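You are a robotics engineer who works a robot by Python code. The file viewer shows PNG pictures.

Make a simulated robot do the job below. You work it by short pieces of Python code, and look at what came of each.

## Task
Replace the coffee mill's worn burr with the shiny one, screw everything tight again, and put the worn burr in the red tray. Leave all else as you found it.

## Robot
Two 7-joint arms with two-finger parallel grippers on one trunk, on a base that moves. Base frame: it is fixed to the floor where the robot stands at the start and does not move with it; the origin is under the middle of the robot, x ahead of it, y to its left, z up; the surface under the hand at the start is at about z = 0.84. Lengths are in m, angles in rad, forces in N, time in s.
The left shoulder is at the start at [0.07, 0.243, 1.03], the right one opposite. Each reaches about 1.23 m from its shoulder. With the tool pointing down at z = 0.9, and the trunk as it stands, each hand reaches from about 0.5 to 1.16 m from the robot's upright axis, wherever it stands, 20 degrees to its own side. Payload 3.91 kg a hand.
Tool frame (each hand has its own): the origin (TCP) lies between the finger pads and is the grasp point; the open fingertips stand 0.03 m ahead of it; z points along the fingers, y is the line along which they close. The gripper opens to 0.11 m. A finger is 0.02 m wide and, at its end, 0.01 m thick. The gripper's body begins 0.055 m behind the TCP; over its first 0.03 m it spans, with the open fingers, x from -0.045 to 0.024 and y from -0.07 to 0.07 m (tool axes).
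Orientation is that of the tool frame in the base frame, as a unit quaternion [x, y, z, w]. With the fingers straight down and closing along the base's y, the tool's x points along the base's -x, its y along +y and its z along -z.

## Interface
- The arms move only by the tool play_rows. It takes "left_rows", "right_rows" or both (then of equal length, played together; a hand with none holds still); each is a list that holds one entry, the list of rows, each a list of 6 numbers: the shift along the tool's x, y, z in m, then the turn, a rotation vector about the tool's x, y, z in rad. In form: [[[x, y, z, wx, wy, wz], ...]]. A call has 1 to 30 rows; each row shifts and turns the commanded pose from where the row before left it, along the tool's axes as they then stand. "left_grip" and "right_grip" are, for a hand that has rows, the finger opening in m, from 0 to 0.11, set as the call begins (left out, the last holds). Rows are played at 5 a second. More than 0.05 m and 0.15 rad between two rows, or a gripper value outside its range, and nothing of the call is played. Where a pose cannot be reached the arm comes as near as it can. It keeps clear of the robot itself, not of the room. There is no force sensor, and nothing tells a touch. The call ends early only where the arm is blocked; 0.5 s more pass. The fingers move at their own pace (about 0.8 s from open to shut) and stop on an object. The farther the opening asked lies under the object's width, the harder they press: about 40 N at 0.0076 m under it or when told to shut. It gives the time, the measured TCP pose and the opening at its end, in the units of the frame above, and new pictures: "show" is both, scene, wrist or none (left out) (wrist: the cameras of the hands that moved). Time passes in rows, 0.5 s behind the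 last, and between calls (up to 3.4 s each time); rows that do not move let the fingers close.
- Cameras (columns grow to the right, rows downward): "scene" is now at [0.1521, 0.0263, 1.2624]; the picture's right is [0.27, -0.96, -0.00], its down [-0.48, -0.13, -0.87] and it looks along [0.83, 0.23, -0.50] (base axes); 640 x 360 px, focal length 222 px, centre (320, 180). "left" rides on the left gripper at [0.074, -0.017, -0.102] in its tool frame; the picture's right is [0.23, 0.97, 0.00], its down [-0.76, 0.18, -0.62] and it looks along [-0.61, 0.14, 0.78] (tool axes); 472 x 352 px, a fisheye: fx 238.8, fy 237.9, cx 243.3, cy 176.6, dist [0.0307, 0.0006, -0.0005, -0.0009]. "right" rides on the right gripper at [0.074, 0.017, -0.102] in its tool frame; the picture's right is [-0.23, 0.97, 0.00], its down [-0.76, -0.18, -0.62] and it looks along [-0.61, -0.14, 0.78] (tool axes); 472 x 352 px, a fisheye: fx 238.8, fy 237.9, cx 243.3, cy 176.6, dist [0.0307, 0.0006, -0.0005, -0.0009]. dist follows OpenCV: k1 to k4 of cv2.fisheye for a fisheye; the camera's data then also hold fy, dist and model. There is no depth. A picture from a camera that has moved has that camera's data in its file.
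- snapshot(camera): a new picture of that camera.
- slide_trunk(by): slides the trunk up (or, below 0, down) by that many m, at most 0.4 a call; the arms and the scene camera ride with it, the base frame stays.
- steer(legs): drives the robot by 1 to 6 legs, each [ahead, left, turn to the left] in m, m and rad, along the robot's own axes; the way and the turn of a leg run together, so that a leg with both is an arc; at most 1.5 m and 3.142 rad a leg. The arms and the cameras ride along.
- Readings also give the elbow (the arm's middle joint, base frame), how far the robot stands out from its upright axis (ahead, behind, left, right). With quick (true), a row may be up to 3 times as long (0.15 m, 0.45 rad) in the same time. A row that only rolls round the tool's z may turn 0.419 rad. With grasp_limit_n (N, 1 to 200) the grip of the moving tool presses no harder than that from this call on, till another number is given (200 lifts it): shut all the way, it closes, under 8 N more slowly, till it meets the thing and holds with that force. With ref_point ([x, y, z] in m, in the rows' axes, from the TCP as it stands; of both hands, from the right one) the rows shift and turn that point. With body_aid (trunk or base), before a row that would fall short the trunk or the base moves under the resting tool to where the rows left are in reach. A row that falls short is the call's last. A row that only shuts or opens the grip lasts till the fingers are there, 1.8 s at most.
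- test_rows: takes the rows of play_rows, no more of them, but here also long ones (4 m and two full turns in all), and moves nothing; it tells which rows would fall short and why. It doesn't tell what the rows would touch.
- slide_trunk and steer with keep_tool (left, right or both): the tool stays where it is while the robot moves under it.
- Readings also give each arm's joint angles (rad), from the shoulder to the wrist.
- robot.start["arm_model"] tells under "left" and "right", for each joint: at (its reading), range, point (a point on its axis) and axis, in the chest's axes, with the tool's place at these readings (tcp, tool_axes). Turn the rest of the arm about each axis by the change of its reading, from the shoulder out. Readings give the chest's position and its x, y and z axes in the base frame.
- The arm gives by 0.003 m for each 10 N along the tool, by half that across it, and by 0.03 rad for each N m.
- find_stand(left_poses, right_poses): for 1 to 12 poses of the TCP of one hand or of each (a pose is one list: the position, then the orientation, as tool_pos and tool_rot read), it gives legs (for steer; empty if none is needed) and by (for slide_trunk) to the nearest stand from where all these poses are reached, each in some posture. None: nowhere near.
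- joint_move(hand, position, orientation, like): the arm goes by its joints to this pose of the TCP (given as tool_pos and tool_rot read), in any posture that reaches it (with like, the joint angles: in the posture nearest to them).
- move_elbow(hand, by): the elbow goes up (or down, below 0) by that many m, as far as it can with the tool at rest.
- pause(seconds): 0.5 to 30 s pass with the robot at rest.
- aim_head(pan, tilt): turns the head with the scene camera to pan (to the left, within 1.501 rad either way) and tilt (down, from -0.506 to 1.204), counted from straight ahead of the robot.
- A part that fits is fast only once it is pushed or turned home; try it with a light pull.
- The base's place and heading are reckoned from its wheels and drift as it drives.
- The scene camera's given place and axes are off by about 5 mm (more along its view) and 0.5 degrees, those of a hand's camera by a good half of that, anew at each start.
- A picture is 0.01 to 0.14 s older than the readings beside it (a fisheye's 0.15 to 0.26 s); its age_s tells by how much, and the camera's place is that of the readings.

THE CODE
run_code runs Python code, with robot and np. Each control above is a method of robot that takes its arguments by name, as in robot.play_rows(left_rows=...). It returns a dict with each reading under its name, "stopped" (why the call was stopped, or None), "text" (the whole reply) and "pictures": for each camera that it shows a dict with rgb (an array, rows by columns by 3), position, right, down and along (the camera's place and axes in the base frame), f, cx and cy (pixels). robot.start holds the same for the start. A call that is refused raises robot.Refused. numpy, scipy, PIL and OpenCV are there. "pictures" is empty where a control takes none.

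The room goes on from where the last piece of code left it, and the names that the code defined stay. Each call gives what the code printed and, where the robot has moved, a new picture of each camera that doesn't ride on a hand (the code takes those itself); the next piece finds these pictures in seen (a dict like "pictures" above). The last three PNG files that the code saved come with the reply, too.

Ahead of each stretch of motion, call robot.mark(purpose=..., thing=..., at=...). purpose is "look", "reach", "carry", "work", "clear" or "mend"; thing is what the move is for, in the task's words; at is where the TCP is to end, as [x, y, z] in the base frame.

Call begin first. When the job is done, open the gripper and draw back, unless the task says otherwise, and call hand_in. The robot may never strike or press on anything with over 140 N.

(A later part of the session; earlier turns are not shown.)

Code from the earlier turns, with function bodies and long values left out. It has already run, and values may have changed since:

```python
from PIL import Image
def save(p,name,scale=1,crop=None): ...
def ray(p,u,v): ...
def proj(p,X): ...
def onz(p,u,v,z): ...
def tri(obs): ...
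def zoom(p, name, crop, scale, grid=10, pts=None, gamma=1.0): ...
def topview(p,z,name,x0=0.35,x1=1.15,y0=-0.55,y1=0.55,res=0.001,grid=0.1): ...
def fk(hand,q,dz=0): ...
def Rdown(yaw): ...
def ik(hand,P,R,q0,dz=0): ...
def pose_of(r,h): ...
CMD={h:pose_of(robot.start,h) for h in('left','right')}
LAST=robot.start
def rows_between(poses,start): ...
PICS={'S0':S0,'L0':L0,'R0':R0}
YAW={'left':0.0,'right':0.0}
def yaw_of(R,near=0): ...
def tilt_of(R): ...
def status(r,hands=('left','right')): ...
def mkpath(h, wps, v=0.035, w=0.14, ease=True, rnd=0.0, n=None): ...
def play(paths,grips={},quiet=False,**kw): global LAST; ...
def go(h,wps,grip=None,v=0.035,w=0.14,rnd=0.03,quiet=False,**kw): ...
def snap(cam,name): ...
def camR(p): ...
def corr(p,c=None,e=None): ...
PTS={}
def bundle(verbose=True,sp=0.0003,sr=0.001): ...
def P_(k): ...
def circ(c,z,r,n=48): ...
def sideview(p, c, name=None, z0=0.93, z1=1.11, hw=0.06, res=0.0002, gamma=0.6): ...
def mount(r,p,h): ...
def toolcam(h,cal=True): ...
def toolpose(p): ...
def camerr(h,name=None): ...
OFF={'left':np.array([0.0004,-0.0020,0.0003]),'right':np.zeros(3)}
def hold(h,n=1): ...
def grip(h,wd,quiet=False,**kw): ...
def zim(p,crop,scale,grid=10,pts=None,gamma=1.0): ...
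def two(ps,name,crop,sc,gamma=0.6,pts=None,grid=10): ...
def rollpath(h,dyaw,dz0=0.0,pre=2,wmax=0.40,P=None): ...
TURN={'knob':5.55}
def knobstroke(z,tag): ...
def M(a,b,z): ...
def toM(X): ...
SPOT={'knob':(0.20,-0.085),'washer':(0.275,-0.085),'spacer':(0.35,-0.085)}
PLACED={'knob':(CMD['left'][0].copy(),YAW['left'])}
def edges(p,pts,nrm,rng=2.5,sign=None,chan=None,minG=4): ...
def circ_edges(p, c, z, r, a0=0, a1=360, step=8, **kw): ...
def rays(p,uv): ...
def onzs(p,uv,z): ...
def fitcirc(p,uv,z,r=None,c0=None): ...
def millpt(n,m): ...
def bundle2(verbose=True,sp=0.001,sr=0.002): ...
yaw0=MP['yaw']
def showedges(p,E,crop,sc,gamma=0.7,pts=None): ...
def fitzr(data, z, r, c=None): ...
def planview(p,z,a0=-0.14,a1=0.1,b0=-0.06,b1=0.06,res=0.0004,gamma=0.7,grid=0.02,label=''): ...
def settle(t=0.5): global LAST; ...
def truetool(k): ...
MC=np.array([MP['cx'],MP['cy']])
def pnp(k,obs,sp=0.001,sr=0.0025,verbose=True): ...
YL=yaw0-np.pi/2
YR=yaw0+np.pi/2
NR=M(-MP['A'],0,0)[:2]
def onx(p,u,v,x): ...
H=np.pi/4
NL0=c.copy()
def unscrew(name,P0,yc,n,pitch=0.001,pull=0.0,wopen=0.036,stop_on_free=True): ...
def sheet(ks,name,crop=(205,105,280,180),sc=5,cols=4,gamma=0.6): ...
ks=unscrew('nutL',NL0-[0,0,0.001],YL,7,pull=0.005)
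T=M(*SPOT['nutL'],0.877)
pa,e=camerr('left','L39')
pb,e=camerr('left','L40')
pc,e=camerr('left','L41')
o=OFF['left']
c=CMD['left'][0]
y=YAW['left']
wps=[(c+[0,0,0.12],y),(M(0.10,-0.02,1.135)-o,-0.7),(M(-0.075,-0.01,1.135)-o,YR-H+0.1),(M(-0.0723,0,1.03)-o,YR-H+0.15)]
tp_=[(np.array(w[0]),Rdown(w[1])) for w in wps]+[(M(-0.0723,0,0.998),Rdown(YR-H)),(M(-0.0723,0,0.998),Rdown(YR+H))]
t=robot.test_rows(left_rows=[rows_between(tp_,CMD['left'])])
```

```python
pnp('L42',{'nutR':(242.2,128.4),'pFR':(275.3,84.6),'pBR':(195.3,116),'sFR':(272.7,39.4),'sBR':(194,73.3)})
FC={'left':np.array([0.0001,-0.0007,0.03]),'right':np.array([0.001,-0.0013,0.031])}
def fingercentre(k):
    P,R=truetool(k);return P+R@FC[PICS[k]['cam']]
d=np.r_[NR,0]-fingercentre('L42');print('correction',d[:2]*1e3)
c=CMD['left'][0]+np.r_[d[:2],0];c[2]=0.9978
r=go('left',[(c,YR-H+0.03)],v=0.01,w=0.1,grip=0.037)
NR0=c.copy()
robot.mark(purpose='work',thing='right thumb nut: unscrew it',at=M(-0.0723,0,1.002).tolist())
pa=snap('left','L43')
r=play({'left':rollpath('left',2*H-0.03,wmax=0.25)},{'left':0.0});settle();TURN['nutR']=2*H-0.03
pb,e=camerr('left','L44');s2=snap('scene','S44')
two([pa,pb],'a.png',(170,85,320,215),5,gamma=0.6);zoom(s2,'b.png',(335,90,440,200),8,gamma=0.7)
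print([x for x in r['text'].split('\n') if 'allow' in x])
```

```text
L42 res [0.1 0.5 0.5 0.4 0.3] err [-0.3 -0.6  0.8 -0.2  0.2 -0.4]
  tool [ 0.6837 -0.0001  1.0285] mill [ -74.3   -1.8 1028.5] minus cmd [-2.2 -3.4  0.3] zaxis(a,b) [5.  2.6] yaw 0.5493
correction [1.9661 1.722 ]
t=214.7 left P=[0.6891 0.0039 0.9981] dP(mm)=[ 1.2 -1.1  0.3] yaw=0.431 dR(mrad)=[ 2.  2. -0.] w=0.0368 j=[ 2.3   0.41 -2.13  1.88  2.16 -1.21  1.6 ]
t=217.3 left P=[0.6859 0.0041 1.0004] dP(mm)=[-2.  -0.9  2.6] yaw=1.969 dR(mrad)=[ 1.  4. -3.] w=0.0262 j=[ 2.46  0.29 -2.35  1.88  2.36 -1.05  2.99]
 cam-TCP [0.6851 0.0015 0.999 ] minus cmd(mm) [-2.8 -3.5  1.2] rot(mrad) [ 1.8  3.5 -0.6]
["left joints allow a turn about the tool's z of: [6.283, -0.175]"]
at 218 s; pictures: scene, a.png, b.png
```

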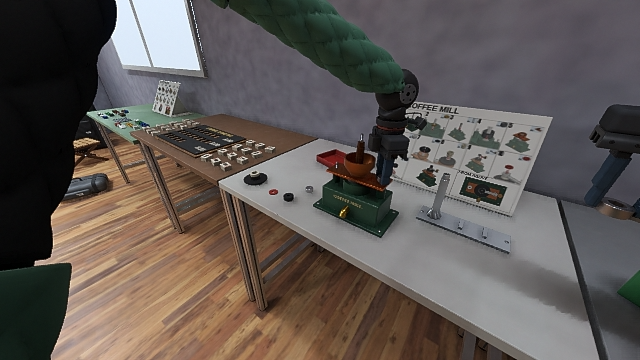

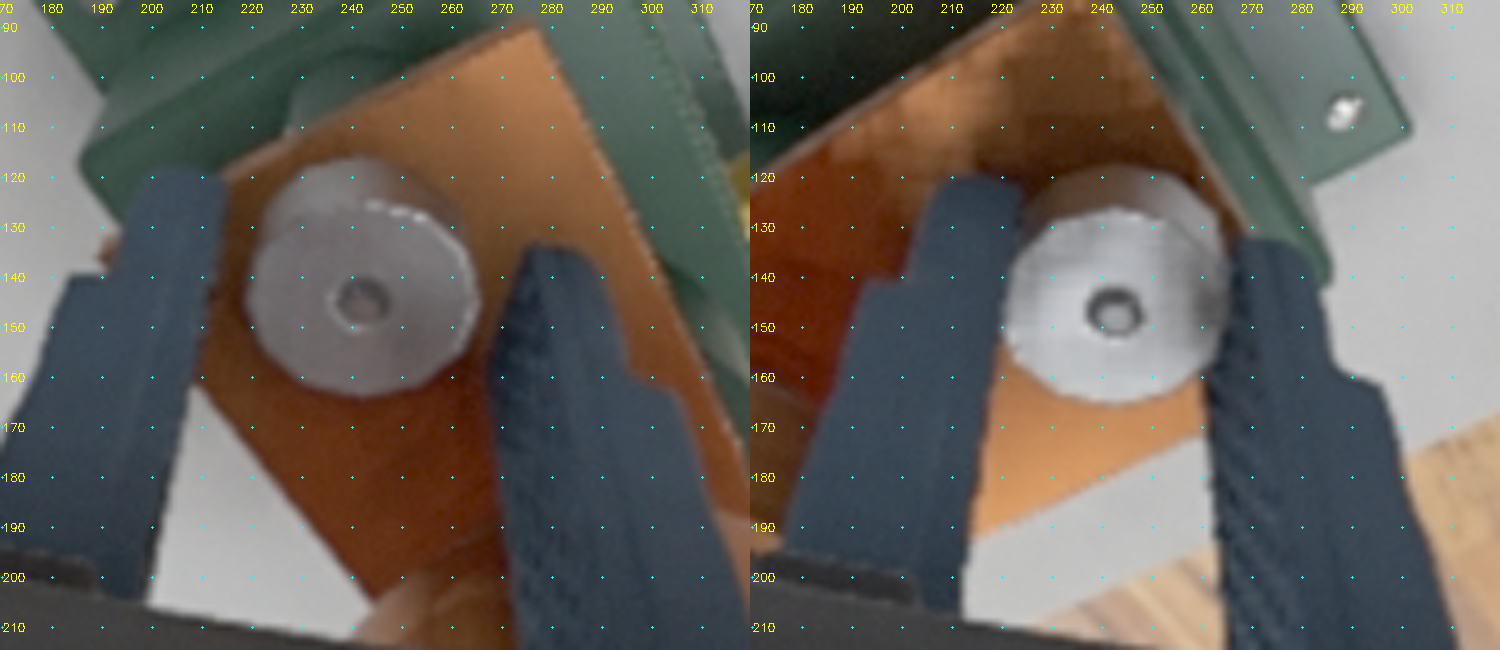

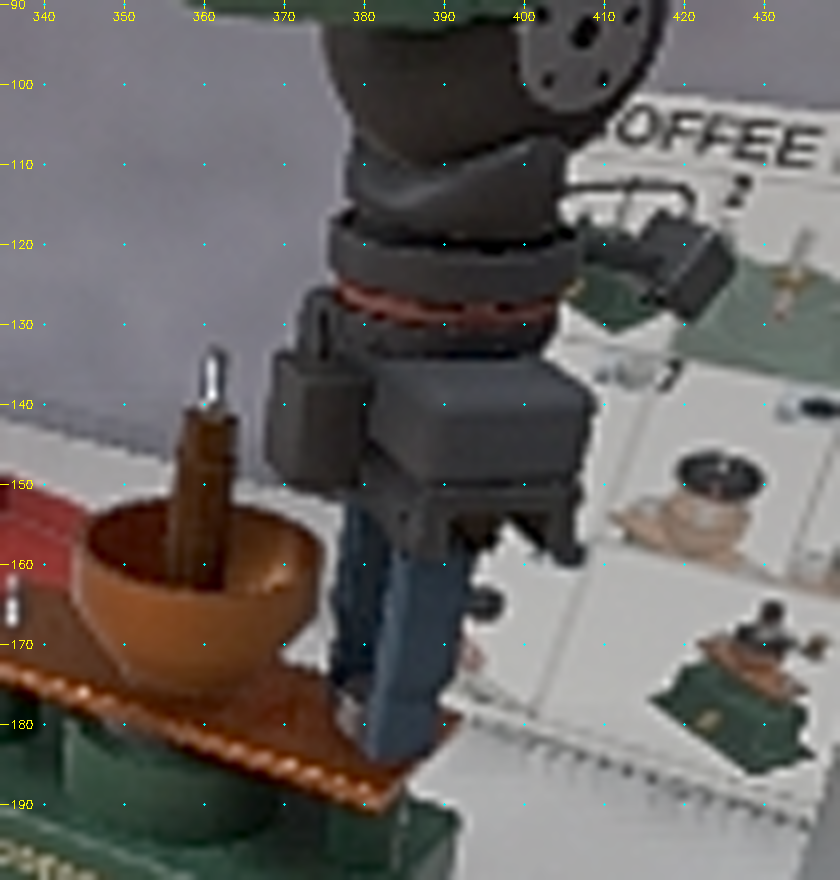

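```python
NR0=NR0+[-0.0016,-0.001,0]
ks=unscrew('nutR',NR0-[0,0,0.0007],YR,13)
sheet(['L44']+ks[1::2],'a.png',crop=(205,80,300,175),sc=4)
```

```text
nutR_2 turns 0.50 open [-0.1 -2.8 -0.7] shut [ 0.2 -3.  -0.4] diffz 0.3 yawerr 0.004 w 0.026 t 223.0
nutR_3 turns 0.75 open [ 0.8 -2.5  1.5] shut [-0.8 -0.8  0.8] diffz -0.7 yawerr -0.000 w 0.0263 t 228.0
nutR_4 turns 1.00 open [ 0.5 -2.4  1.6] shut [-0.1 -2.4  0.9] diffz -0.7 yawerr 0.003 w 0.0262 t 233.2
nutR_5 turns 1.25 open [-0.5 -1.6  0.1] shut [ 0.  -1.3  0.1] diffz -0.0 yawerr -0.000 w 0.026 t 238.1
nutR_6 turns 1.50 open [ 0.3 -1.6  2.5] shut [ 0.3 -1.4  2.1] diffz -0.4 yawerr 0.004 w 0.026 t 243.0
nutR_7 turns 1.75 open [ 1.2 -2.   0.9] shut [ 1.2 -2.2  1. ] diffz 0.1 yawerr 0.003 w 0.0257 t 248.0
nutR_8 turns 2.00 open [ 1.  -1.9  0.8] shut [ 1.2 -2.   0.6] diffz -0.2 yawerr 0.004 w 0.0261 t 252.9
nutR_9 turns 2.25 open [-1.2 -1.3  0.4] shut [-1.2 -0.8  0.2] diffz -0.2 yawerr -0.003 w 0.0263 t 258.0
nutR_10 turns 2.50 open [-0.9 -1.4 -0.1] shut [-1.1 -1.2  0.6] diffz 0.7 yawerr 0.002 w 0.0259 t 263.0
nutR_11 turns 2.75 open [-1.4 -1.  -0.3] shut [-1.  -1.2 -0.2] diffz 0.1 yawerr -0.003 w 0.0262 t 267.8
nutR_12 turns 3.00 open [ 0.8 -1.5  0.3] shut [ 1.1 -1.3  0.1] diffz -0.2 yawerr 0.004 w 0.026 t 272.8
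nutR_13 turns 3.25 open [ 0.8 -1.7 -0.3] shut [ 1.  -1.  -0.4] diffz -0.1 yawerr -0.000 w 0.0257 t 277.9
nutR_14 turns 3.50 open [ 1.  -1.6 -0.4] shut [ 1.  -1.1  0.2] diffz 0.6 yawerr -0.003 w 0.0258 t 283.2
at 283 s; pictures: scene, a.png
```

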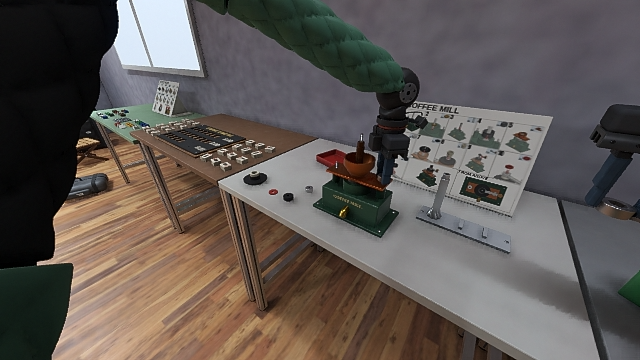

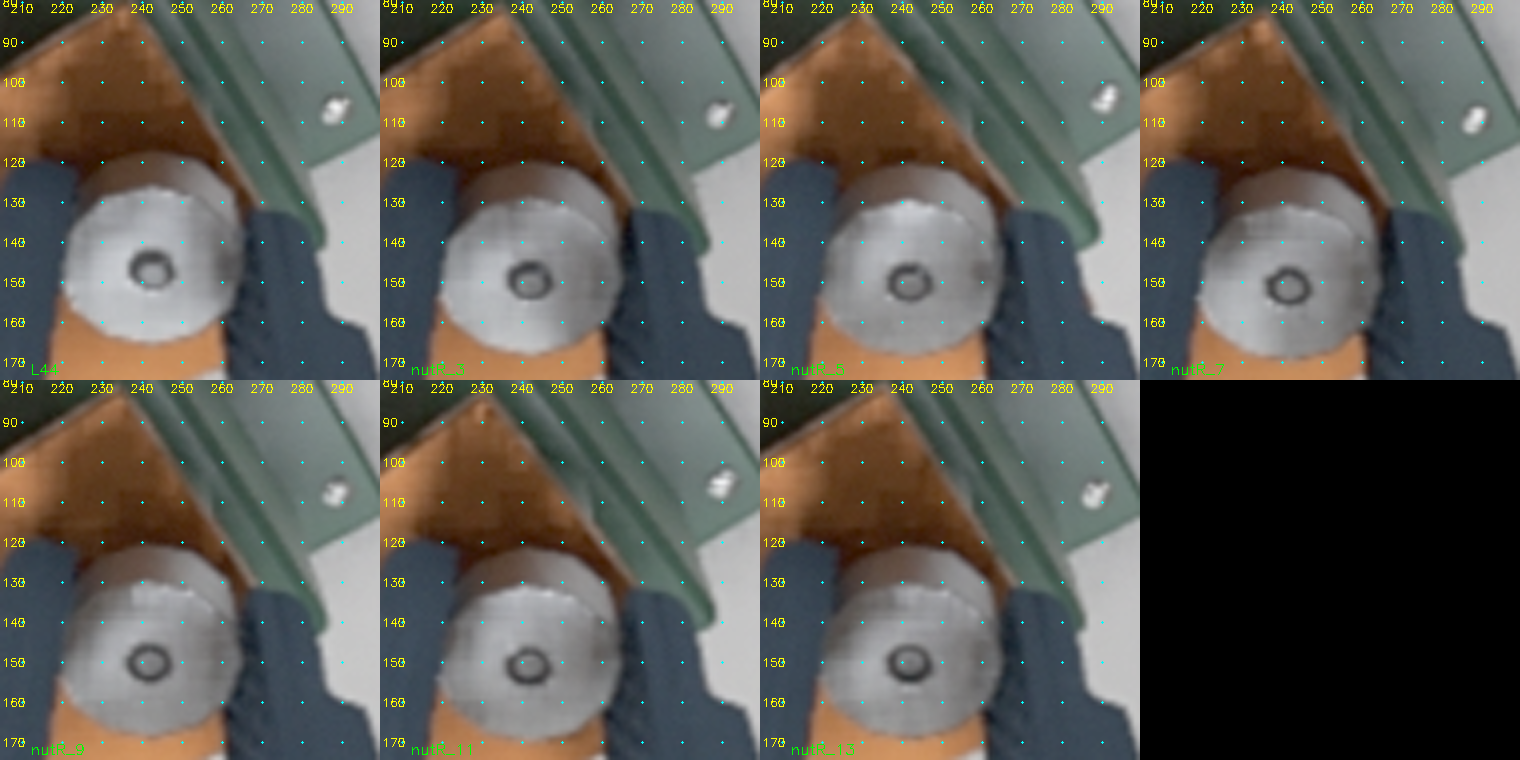

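```python
ks=unscrew('nutR',NR0-[0,0,0.0007],YR,6,pull=0.005)
sheet(['nutR_14']+ks,'a.png',crop=(205,70,300,175),sc=4)
pr_=snap('right','R45');two([PICS['R28'],pr_],'b.png',(80,105,300,210),3.5)
```

```text
nutR_15 turns 3.75 open [ 0.7 -1.3 -0.3] shut [ 0.5 -1.9 -3.9] diffz -3.6 yawerr -0.000 w 0.0261 t 288.6
nutR_16 turns 4.00 open [-0.4 -0.7  1.2] shut [ 0.2 -1.6 -3.9] diffz -5.1 yawerr -0.003 w 0.0261 t 294.0
nutR_17 turns 4.25 open [-0.1 -2.1  0.4] shut [ 1.6 -1.5 -0.2] diffz -0.6 yawerr 0.002 w 0.0259 t 299.4
seems free
at 299 s; pictures: scene, a.png, b.png
```

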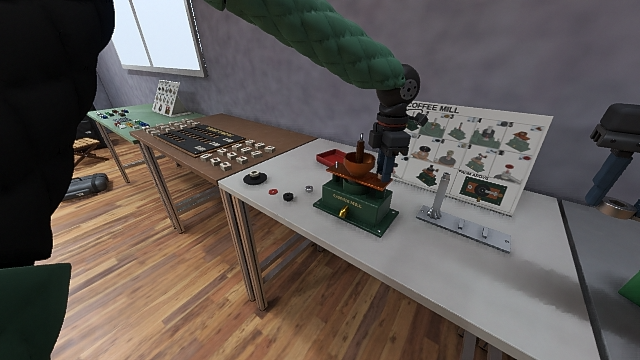

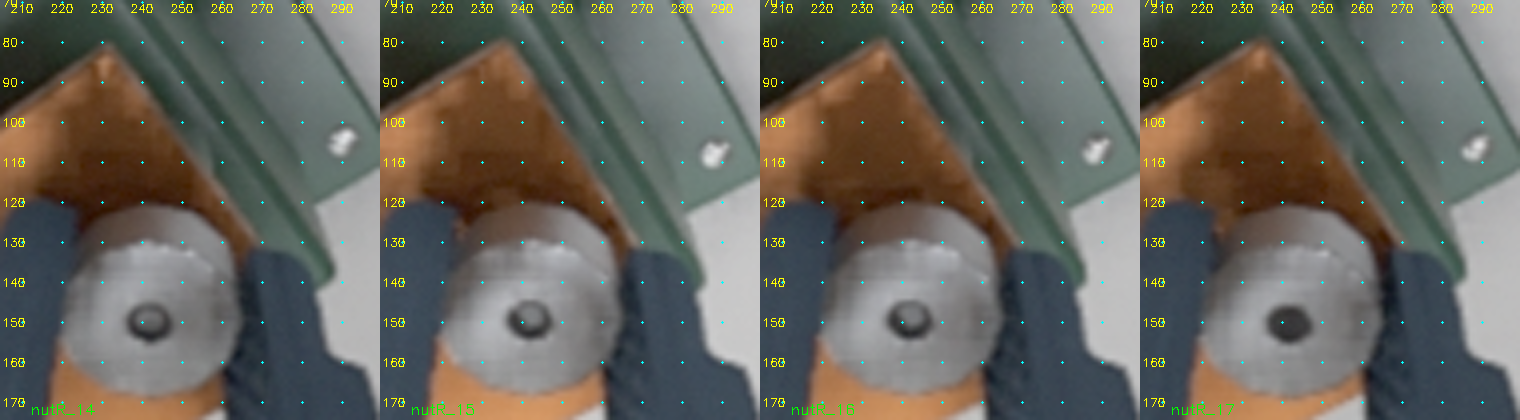

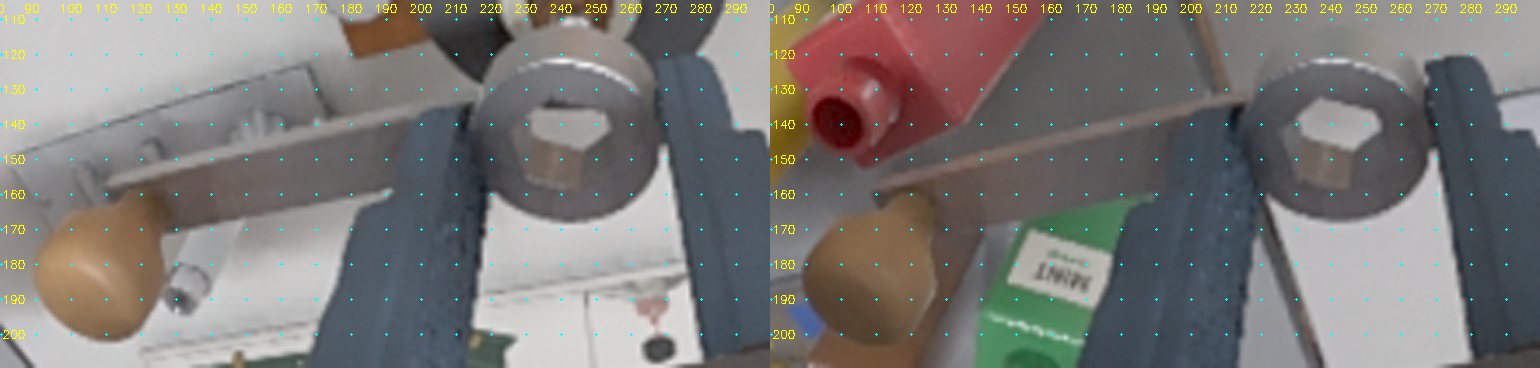

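```python
SPOT['nutR']=(-0.18,-0.045);T=M(*SPOT['nutR'],0.877);o=OFF['left'];y=YAW['left'];y2=y-2*H
robot.mark(purpose='carry',thing='right thumb nut: lay it on the table',at=T.tolist())
c=CMD['left'][0]
r=go('left',[(c+[0,0,0.022],y)],v=0.011,quiet=True)
r=go('left',[(M(-0.17,-0.04,1.03)-o,y-0.9),(T+[0,0,0.012]-o,y2)],v=0.03,rnd=0.05,quiet=True)
r=go('left',[(T-[0,0,0.0005]-o,y2)],v=0.005);settle()
pb,e=camerr('left','L46')
r=grip('left',0.044);PLACED['nutR']=(CMD['left'][0].copy(),YAW['left'])
pc,e=camerr('left','L47')
two([pb,pc],'a.png',(200,100,290,175),5)
robot.mark(purpose='reach',thing='orange hopper',at=M(0,0,1.03).tolist())
c=CMD['left'][0]
r=go('left',[(c+[0,0,0.05],y2)],v=0.03,quiet=True)
r=go('left',[(M(-0.17,-0.04,1.135)-o,0.0),(M(0,0,1.135)-o,yaw0),(M(0,0,1.065)-o,yaw0)],v=0.04,rnd=0.05,grip=0.106)
settle();p,e=camerr('left','L48');zoom(p,'b.png',(120,0,370,190),6,gamma=0.7)
```

```text
t=304.8 left P=[ 0.6041 -0.0809  0.8757] dP(mm)=[ 0.2 -1.2  1. ] yaw=0.399 dR(mrad)=[ 1.  6. -3.] w=0.0259 j=[ 2.13  0.28 -2.08  2.02  1.96 -1.07  1.89]
 cam-TCP [ 0.6037 -0.0813  0.8741] minus cmd(mm) [-0.1 -1.5 -0.6] rot(mrad) [-0.2  0.9 -3.6]
t=305.9 left P=[ 0.6054 -0.0815  0.8739] dP(mm)=[ 1.5 -1.8 -0.8] yaw=0.399 dR(mrad)=[ 3. -5. -3.] w=0.0440 j=[ 2.14  0.28 -2.09  2.02  1.96 -1.07  1.9 ]
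 cam-TCP [ 0.6017 -0.0822  0.8742] minus cmd(mm) [-2.1 -2.4 -0.5] rot(mrad) [ 3.3 -6.5 -1.4]
t=310.2 left P=[0.7121 0.0697 1.0637] dP(mm)=[-0.9 -0.6  0.5] yaw=-0.389 dR(mrad)=[ 0.  0. -5.] w=0.1053 j=[ 2.15  0.59 -1.86  1.83  2.03 -1.5   0.76]
 cam-TCP [0.7106 0.0675 1.0635] minus cmd(mm) [-2.4 -2.8  0.3] rot(mrad) [-1.6  1.4 -4.7]
at 311 s; pictures: scene, a.png, b.png
```

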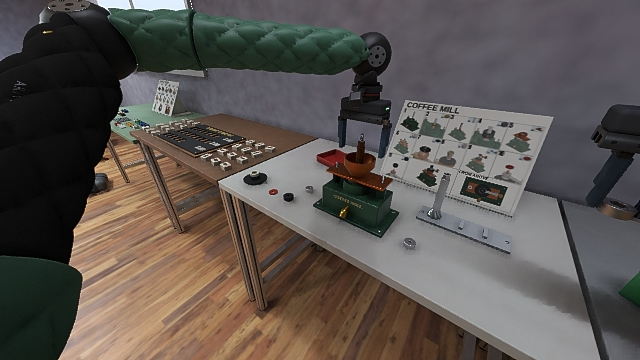

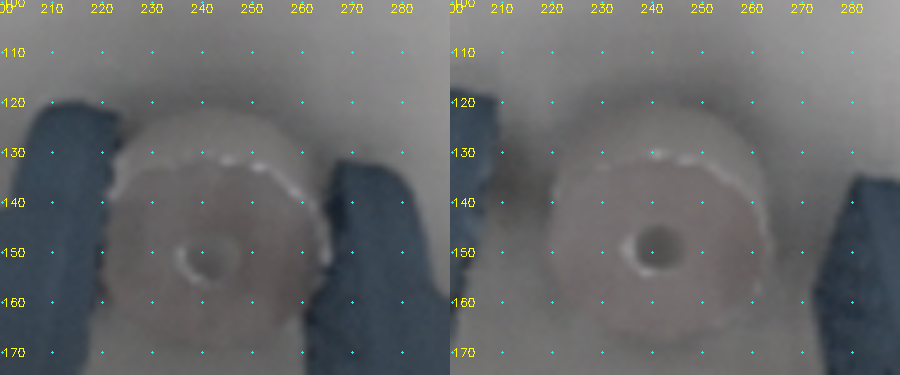

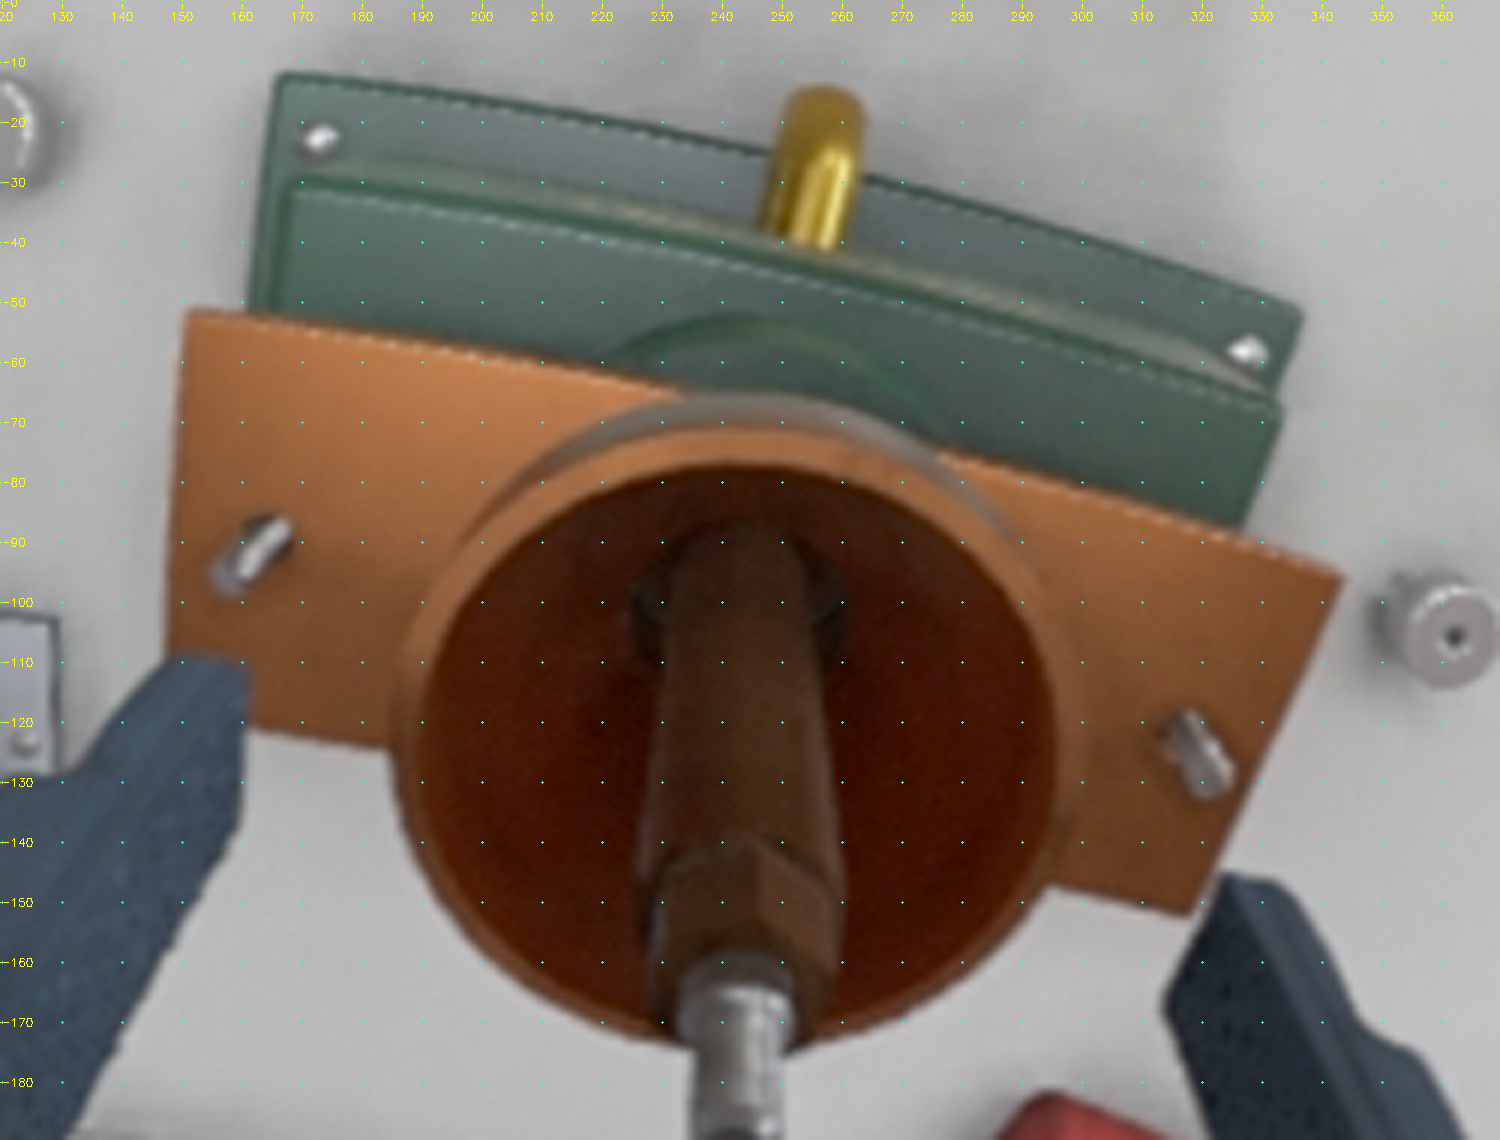

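```python
o48={'pFR':(150.7,51.3),'pFL':(343.8,96),'pBL':(317.7,152.7),'sFR':(172.7,23),'sFL':(327.8,58.2),'spin':(242.3,191)}
zoom(PICS['L48'],'c.png',(220,150,270,205),10,gamma=0.7,grid=5)
del o48['spin'];pnp('L48',o48);p=P_('L48')
print('spin proj',proj(p,PTS['spin']))
for z in(0.974,0.976,0.978):print(z,toM(onz(p,157.5,96.5,z)),toM(onz(p,321.7,130,z)))
E=circ_edges(p,MC,1.0125,0.038,-100,100,step=5,rng=3);c_,r_,sd=fitcirc(p,E,1.0125);print('bowl inner',toM(np.r_[c_,0]),r_,sd)
d=np.r_[MC,0]-fingercentre('L48');print('correction',d[:2]*1e3)
c=CMD['left'][0]+0.6*np.r_[d[:2],0];c[2]=1.0295
r=go('left',[(c,yaw0)],v=0.012,grip=0.1)
r=grip('left',0.0);settle();status(LAST,['left'])
pa,e=camerr('left','L49');HOP0=(CMD['left'][0].copy(),YAW['left'])
SPOT['hopper']=(0.345,0.065);T=M(*SPOT['hopper'],0.915)
robot.mark(purpose='carry',thing='orange hopper: lay it on the table',at=T.tolist())
r=go('left',[(c+[0,0,0.028],yaw0)],v=0.007);settle()
pb,e=camerr('left','L50');two([pa,pb],'a.png',(120,40,370,210),3,gamma=0.6,grid=20)
s=snap('scene','S50');zoom(s,'b.png',(315,115,405,205),11,gamma=0.6)
```

```text
L48 res [0.  0.4 0.7 0.1 1.3] err [ 1.4 -0.8  0.4 -1.3  0.9 -1.3]
  tool [0.7106 0.069  1.0628] mill [  -0.1   -2.8 1062.8] minus cmd [-2.4 -1.3 -0.4] zaxis(a,b) [-1.8  0.6] yaw -0.387
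spin proj [241.9461 188.8239]
0.974 [-0.0748  0.0032  0.974 ] [0.0752 0.0021 0.974 ]
0.976 [-0.0742  0.0023  0.976 ] [0.0742 0.0013 0.976 ]
0.978 [-0.0736  0.0015  0.978 ] [0.0732 0.0004 0.978 ]
bowl inner [-0.      0.0003  0.    ] 0.03848625552068655 0.11054204828484504
correction [ 2.9548 -0.268 ]
t=312.2 left P=[0.714  0.0688 1.031 ] dP(mm)=[-0.8 -1.3  1.5] yaw=-0.389 dR(mrad)=[ 3.  4. -5.] w=0.1007 j=[ 2.12  0.59 -1.88  1.85  2.   -1.46  0.78]
t=313.2 left P=[0.7157 0.0686 1.0291] dP(mm)=[ 0.9 -1.5 -0.4] yaw=-0.389 dR(mrad)=[ 3.  4. -5.] w=0.0843 j=[ 2.12  0.59 -1.88  1.85  2.   -1.46  0.78]
t=313.7 left P=[0.7157 0.0687 1.0292] dP(mm)=[ 0.9 -1.4 -0.3] yaw=-0.389 dR(mrad)=[ 3.  4. -5.] w=0.0843 j=[ 2.12  0.59 -1.88  1.85  2.   -1.46  0.78]
 cam-TCP [0.7141 0.0681 1.029 ] minus cmd(mm) [-0.7 -2.  -0.5] rot(mrad) [ 2.3  1.  -5. ]
t=315.3 left P=[0.7159 0.069  1.0579] dP(mm)=[ 1.1 -1.1  0.4] yaw=-0.390 dR(mrad)=[-2.  2. -7.] w=0.0843 j=[ 2.13  0.59 -1.86  1.83  2.02 -1.5   0.76]
 cam-TCP [0.7134 0.0701 1.0576] minus cmd(mm) [-1.4 -0.   0.1] rot(mrad) [ 0.3  2.  -3.5]
at 316 s; pictures: scene, c.png, a.png, b.png
```

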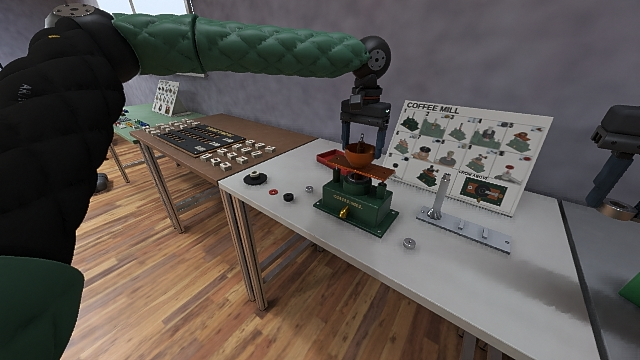

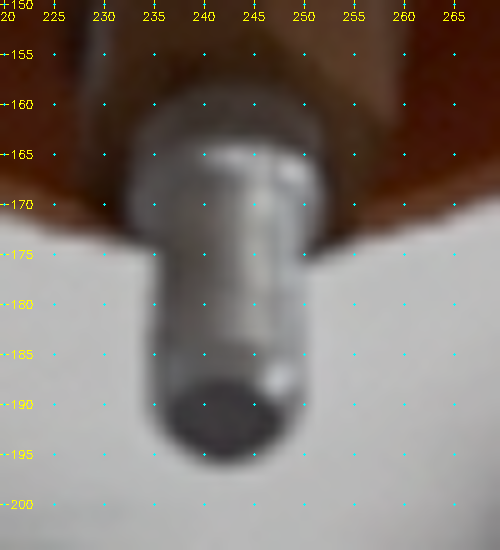

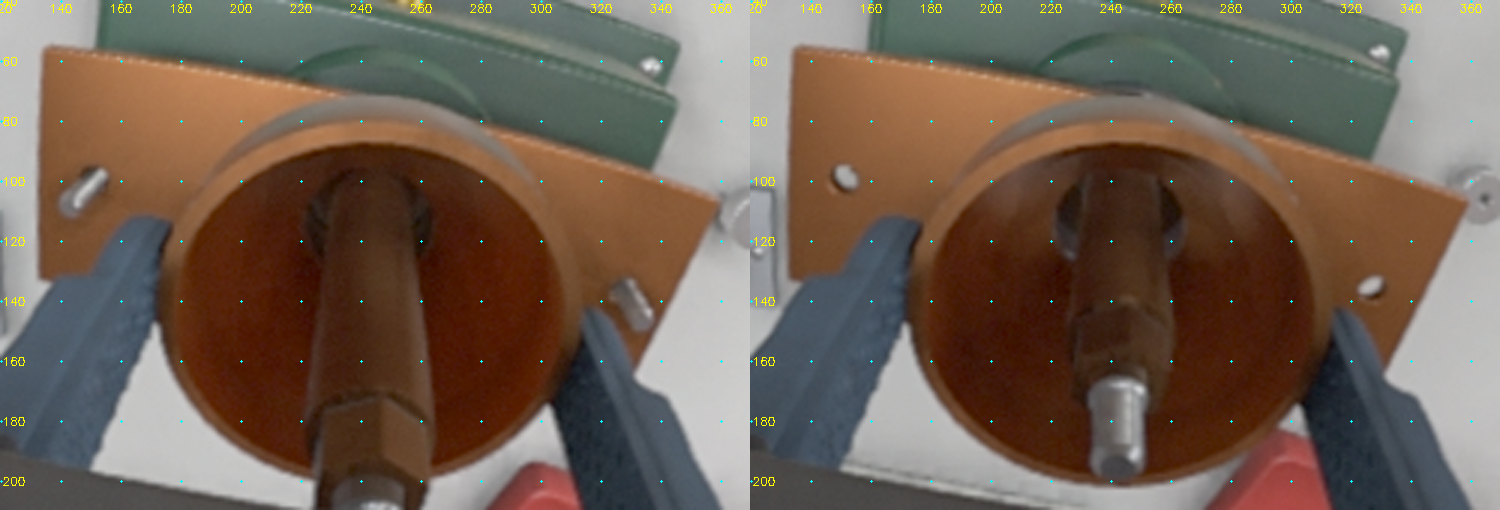

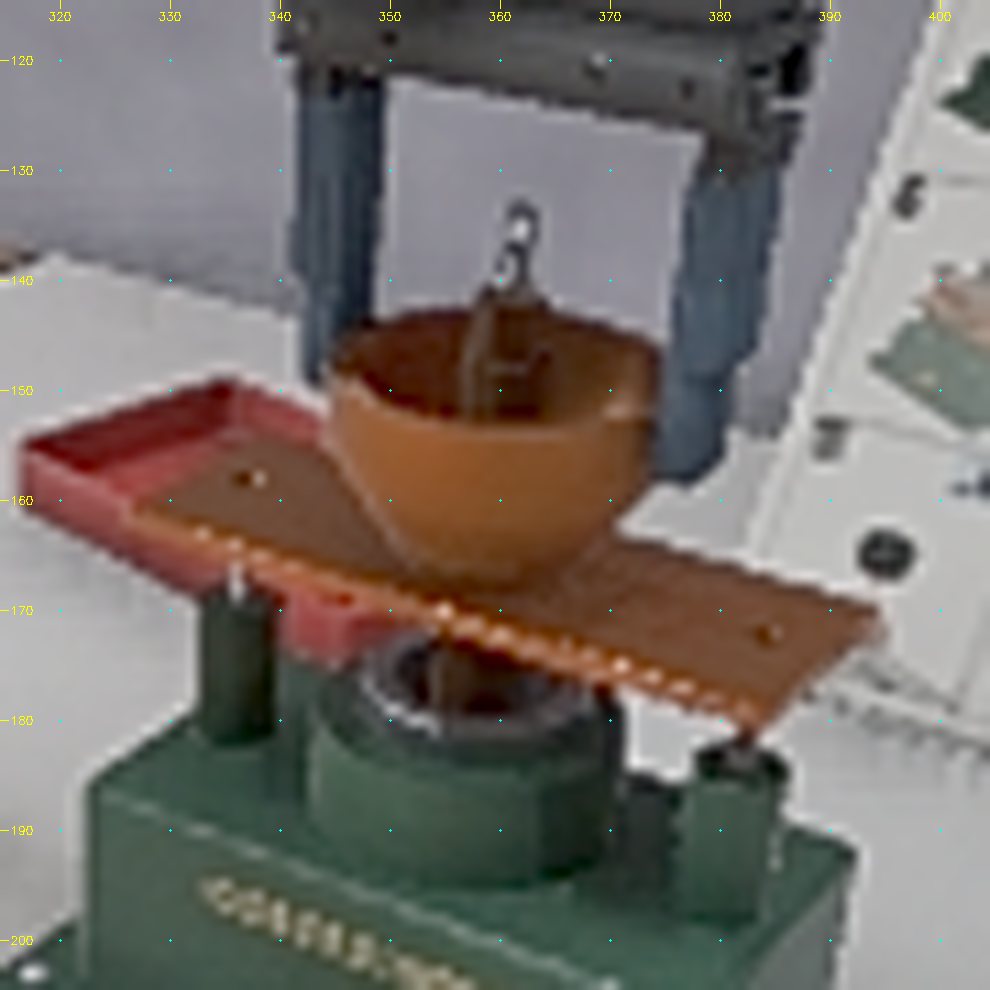

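```python
r=go('left',[(np.r_[CMD['left'][0][:2],1.17],yaw0)],v=0.02);settle()
p,e=camerr('left','L51');save(p,'c.png',2.5)
ims=[planview(P_(k),0.865,0.05,0.55,-0.17,0.36,res=0.001,grid=0.05,label=k) for k in('L1','L15','L51')]
Image.fromarray(np.hstack(ims)).save('a.png')
s=snap('scene','S51');zoom(s,'b.png',(315,115,405,205),11,gamma=0.6)
```

```text
t=318.0 left P=[0.715  0.0693 1.1715] dP(mm)=[ 0.2 -0.8  1.5] yaw=-0.390 dR(mrad)=[-2.  2. -7.] w=0.0843 j=[ 2.24  0.56 -1.81  1.71  2.13 -1.63  0.71]
 cam-TCP [0.7139 0.069  1.1701] minus cmd(mm) [-0.8 -1.1  0.1] rot(mrad) [-3.3  2.1 -4.6]
at 318 s; pictures: scene, c.png, a.png, b.png
```

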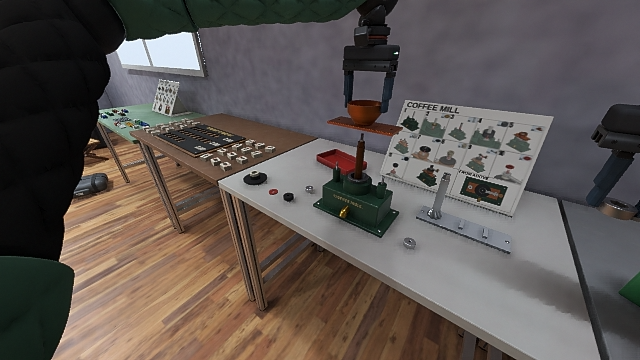

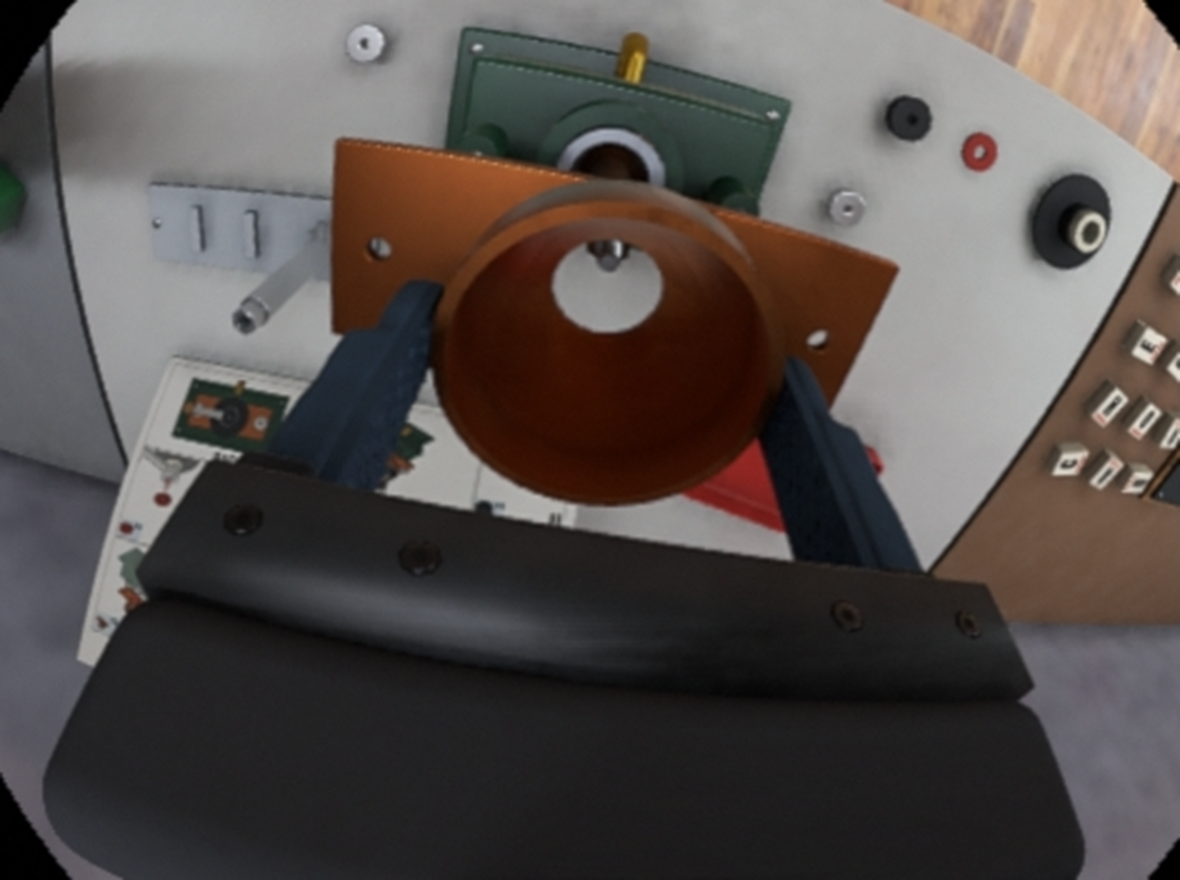

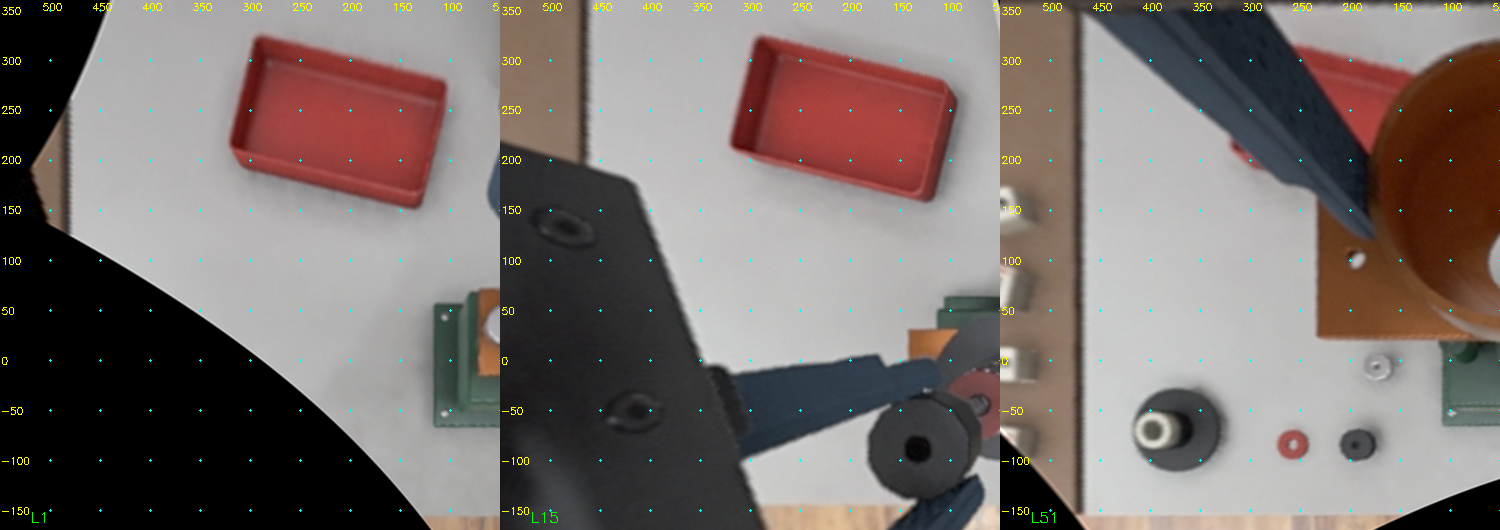

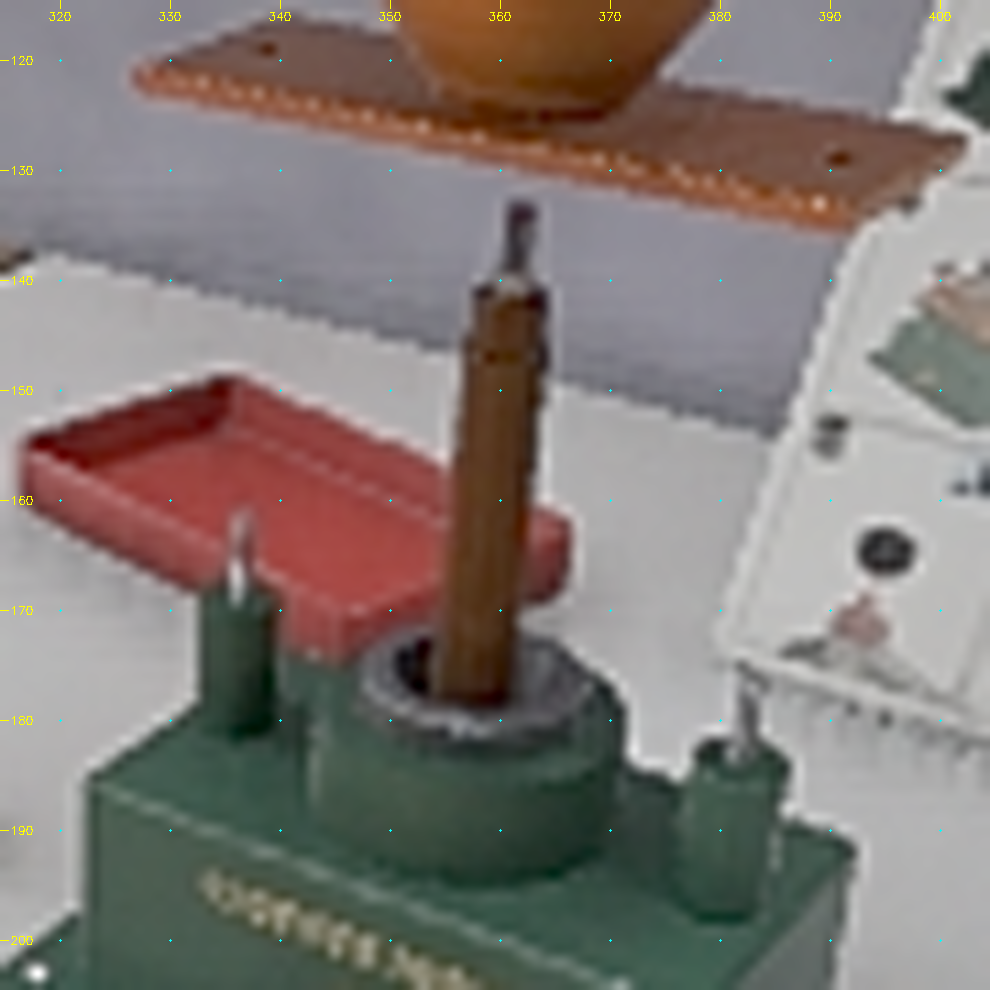

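```python
SPOT['hopper']=(0.35,0.07);OFF['left']=np.array([0.0004,-0.0018,0.001]);o=OFF['left'];T=M(*SPOT['hopper'],0.913)
r=go('left',[(M(0.28,0.06,1.17)-o,yaw0),(T+[0,0,0.1]-o,yaw0),(T+[0,0,0.012]-o,yaw0)],v=0.03,rnd=0.12)
r=go('left',[(T-[0,0,0.001]-o,yaw0)],v=0.005);settle()
pa,e=camerr('left','L52')
r=grip('left',0.106);settle();PLACED['hopper']=(CMD['left'][0].copy(),YAW['left'])
pb,e=camerr('left','L53');two([pa,pb],'a.png',(120,40,370,210),3,gamma=0.6,grid=20)
robot.mark(purpose='reach',thing='outer ring around the worn burr',at=M(0,0,1.03).tolist())
c=CMD['left'][0]
r=go('left',[(c+[0,0,0.04],yaw0)],v=0.025,quiet=True)
r=go('left',[(M(0.25,0.05,1.13)-o,yaw0),(M(0.06,0.0,1.13)-o,yaw0)],v=0.04,rnd=0.1,grip=0.08)
settle();p,e=camerr('left','L54');zoom(p,'b.png',(100,10,300,170),7,gamma=0.55)
```

```text
t=322.7 left P=[0.9101 0.3665 0.9242] dP(mm)=[ 1.3 -1.7  0.2] yaw=-0.390 dR(mrad)=[-2.  2. -7.] w=0.0843 j=[ 1.92  0.78 -1.96  1.4   1.84 -1.48  0.17]
t=324.3 left P=[0.91   0.366  0.9107] dP(mm)=[ 1.2 -2.2 -0.3] yaw=-0.390 dR(mrad)=[-2.  2. -7.] w=0.0843 j=[ 1.91  0.78 -1.96  1.4   1.83 -1.46  0.17]
 cam-TCP [0.909  0.3669 0.9108] minus cmd(mm) [ 0.2 -1.3 -0.2] rot(mrad) [-2.2  2.6 -4.8]
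t=325.4 left P=[0.9097 0.3663 0.9124] dP(mm)=[ 0.9 -1.9  1.4] yaw=-0.390 dR(mrad)=[-2.  2. -7.] w=0.1067 j=[ 1.91  0.78 -1.96  1.4   1.83 -1.46  0.17]
 cam-TCP [0.9079 0.3668 0.9103] minus cmd(mm) [-0.9 -1.4 -0.7] rot(mrad) [-2.8  3.8 -3.1]
t=329.9 left P=[0.735  0.1223 1.1289] dP(mm)=[-0.3 -3.2 -0.1] yaw=-0.389 dR(mrad)=[ 3. -5. -5.] w=0.0794 j=[ 2.19  0.64 -1.83  1.74  2.06 -1.61  0.65]
 cam-TCP [0.7343 0.122  1.1279] minus cmd(mm) [-1.  -3.5 -1.1] rot(mrad) [-0.5 -2.6 -5.9]
at 330 s; pictures: scene, a.png, b.png
```

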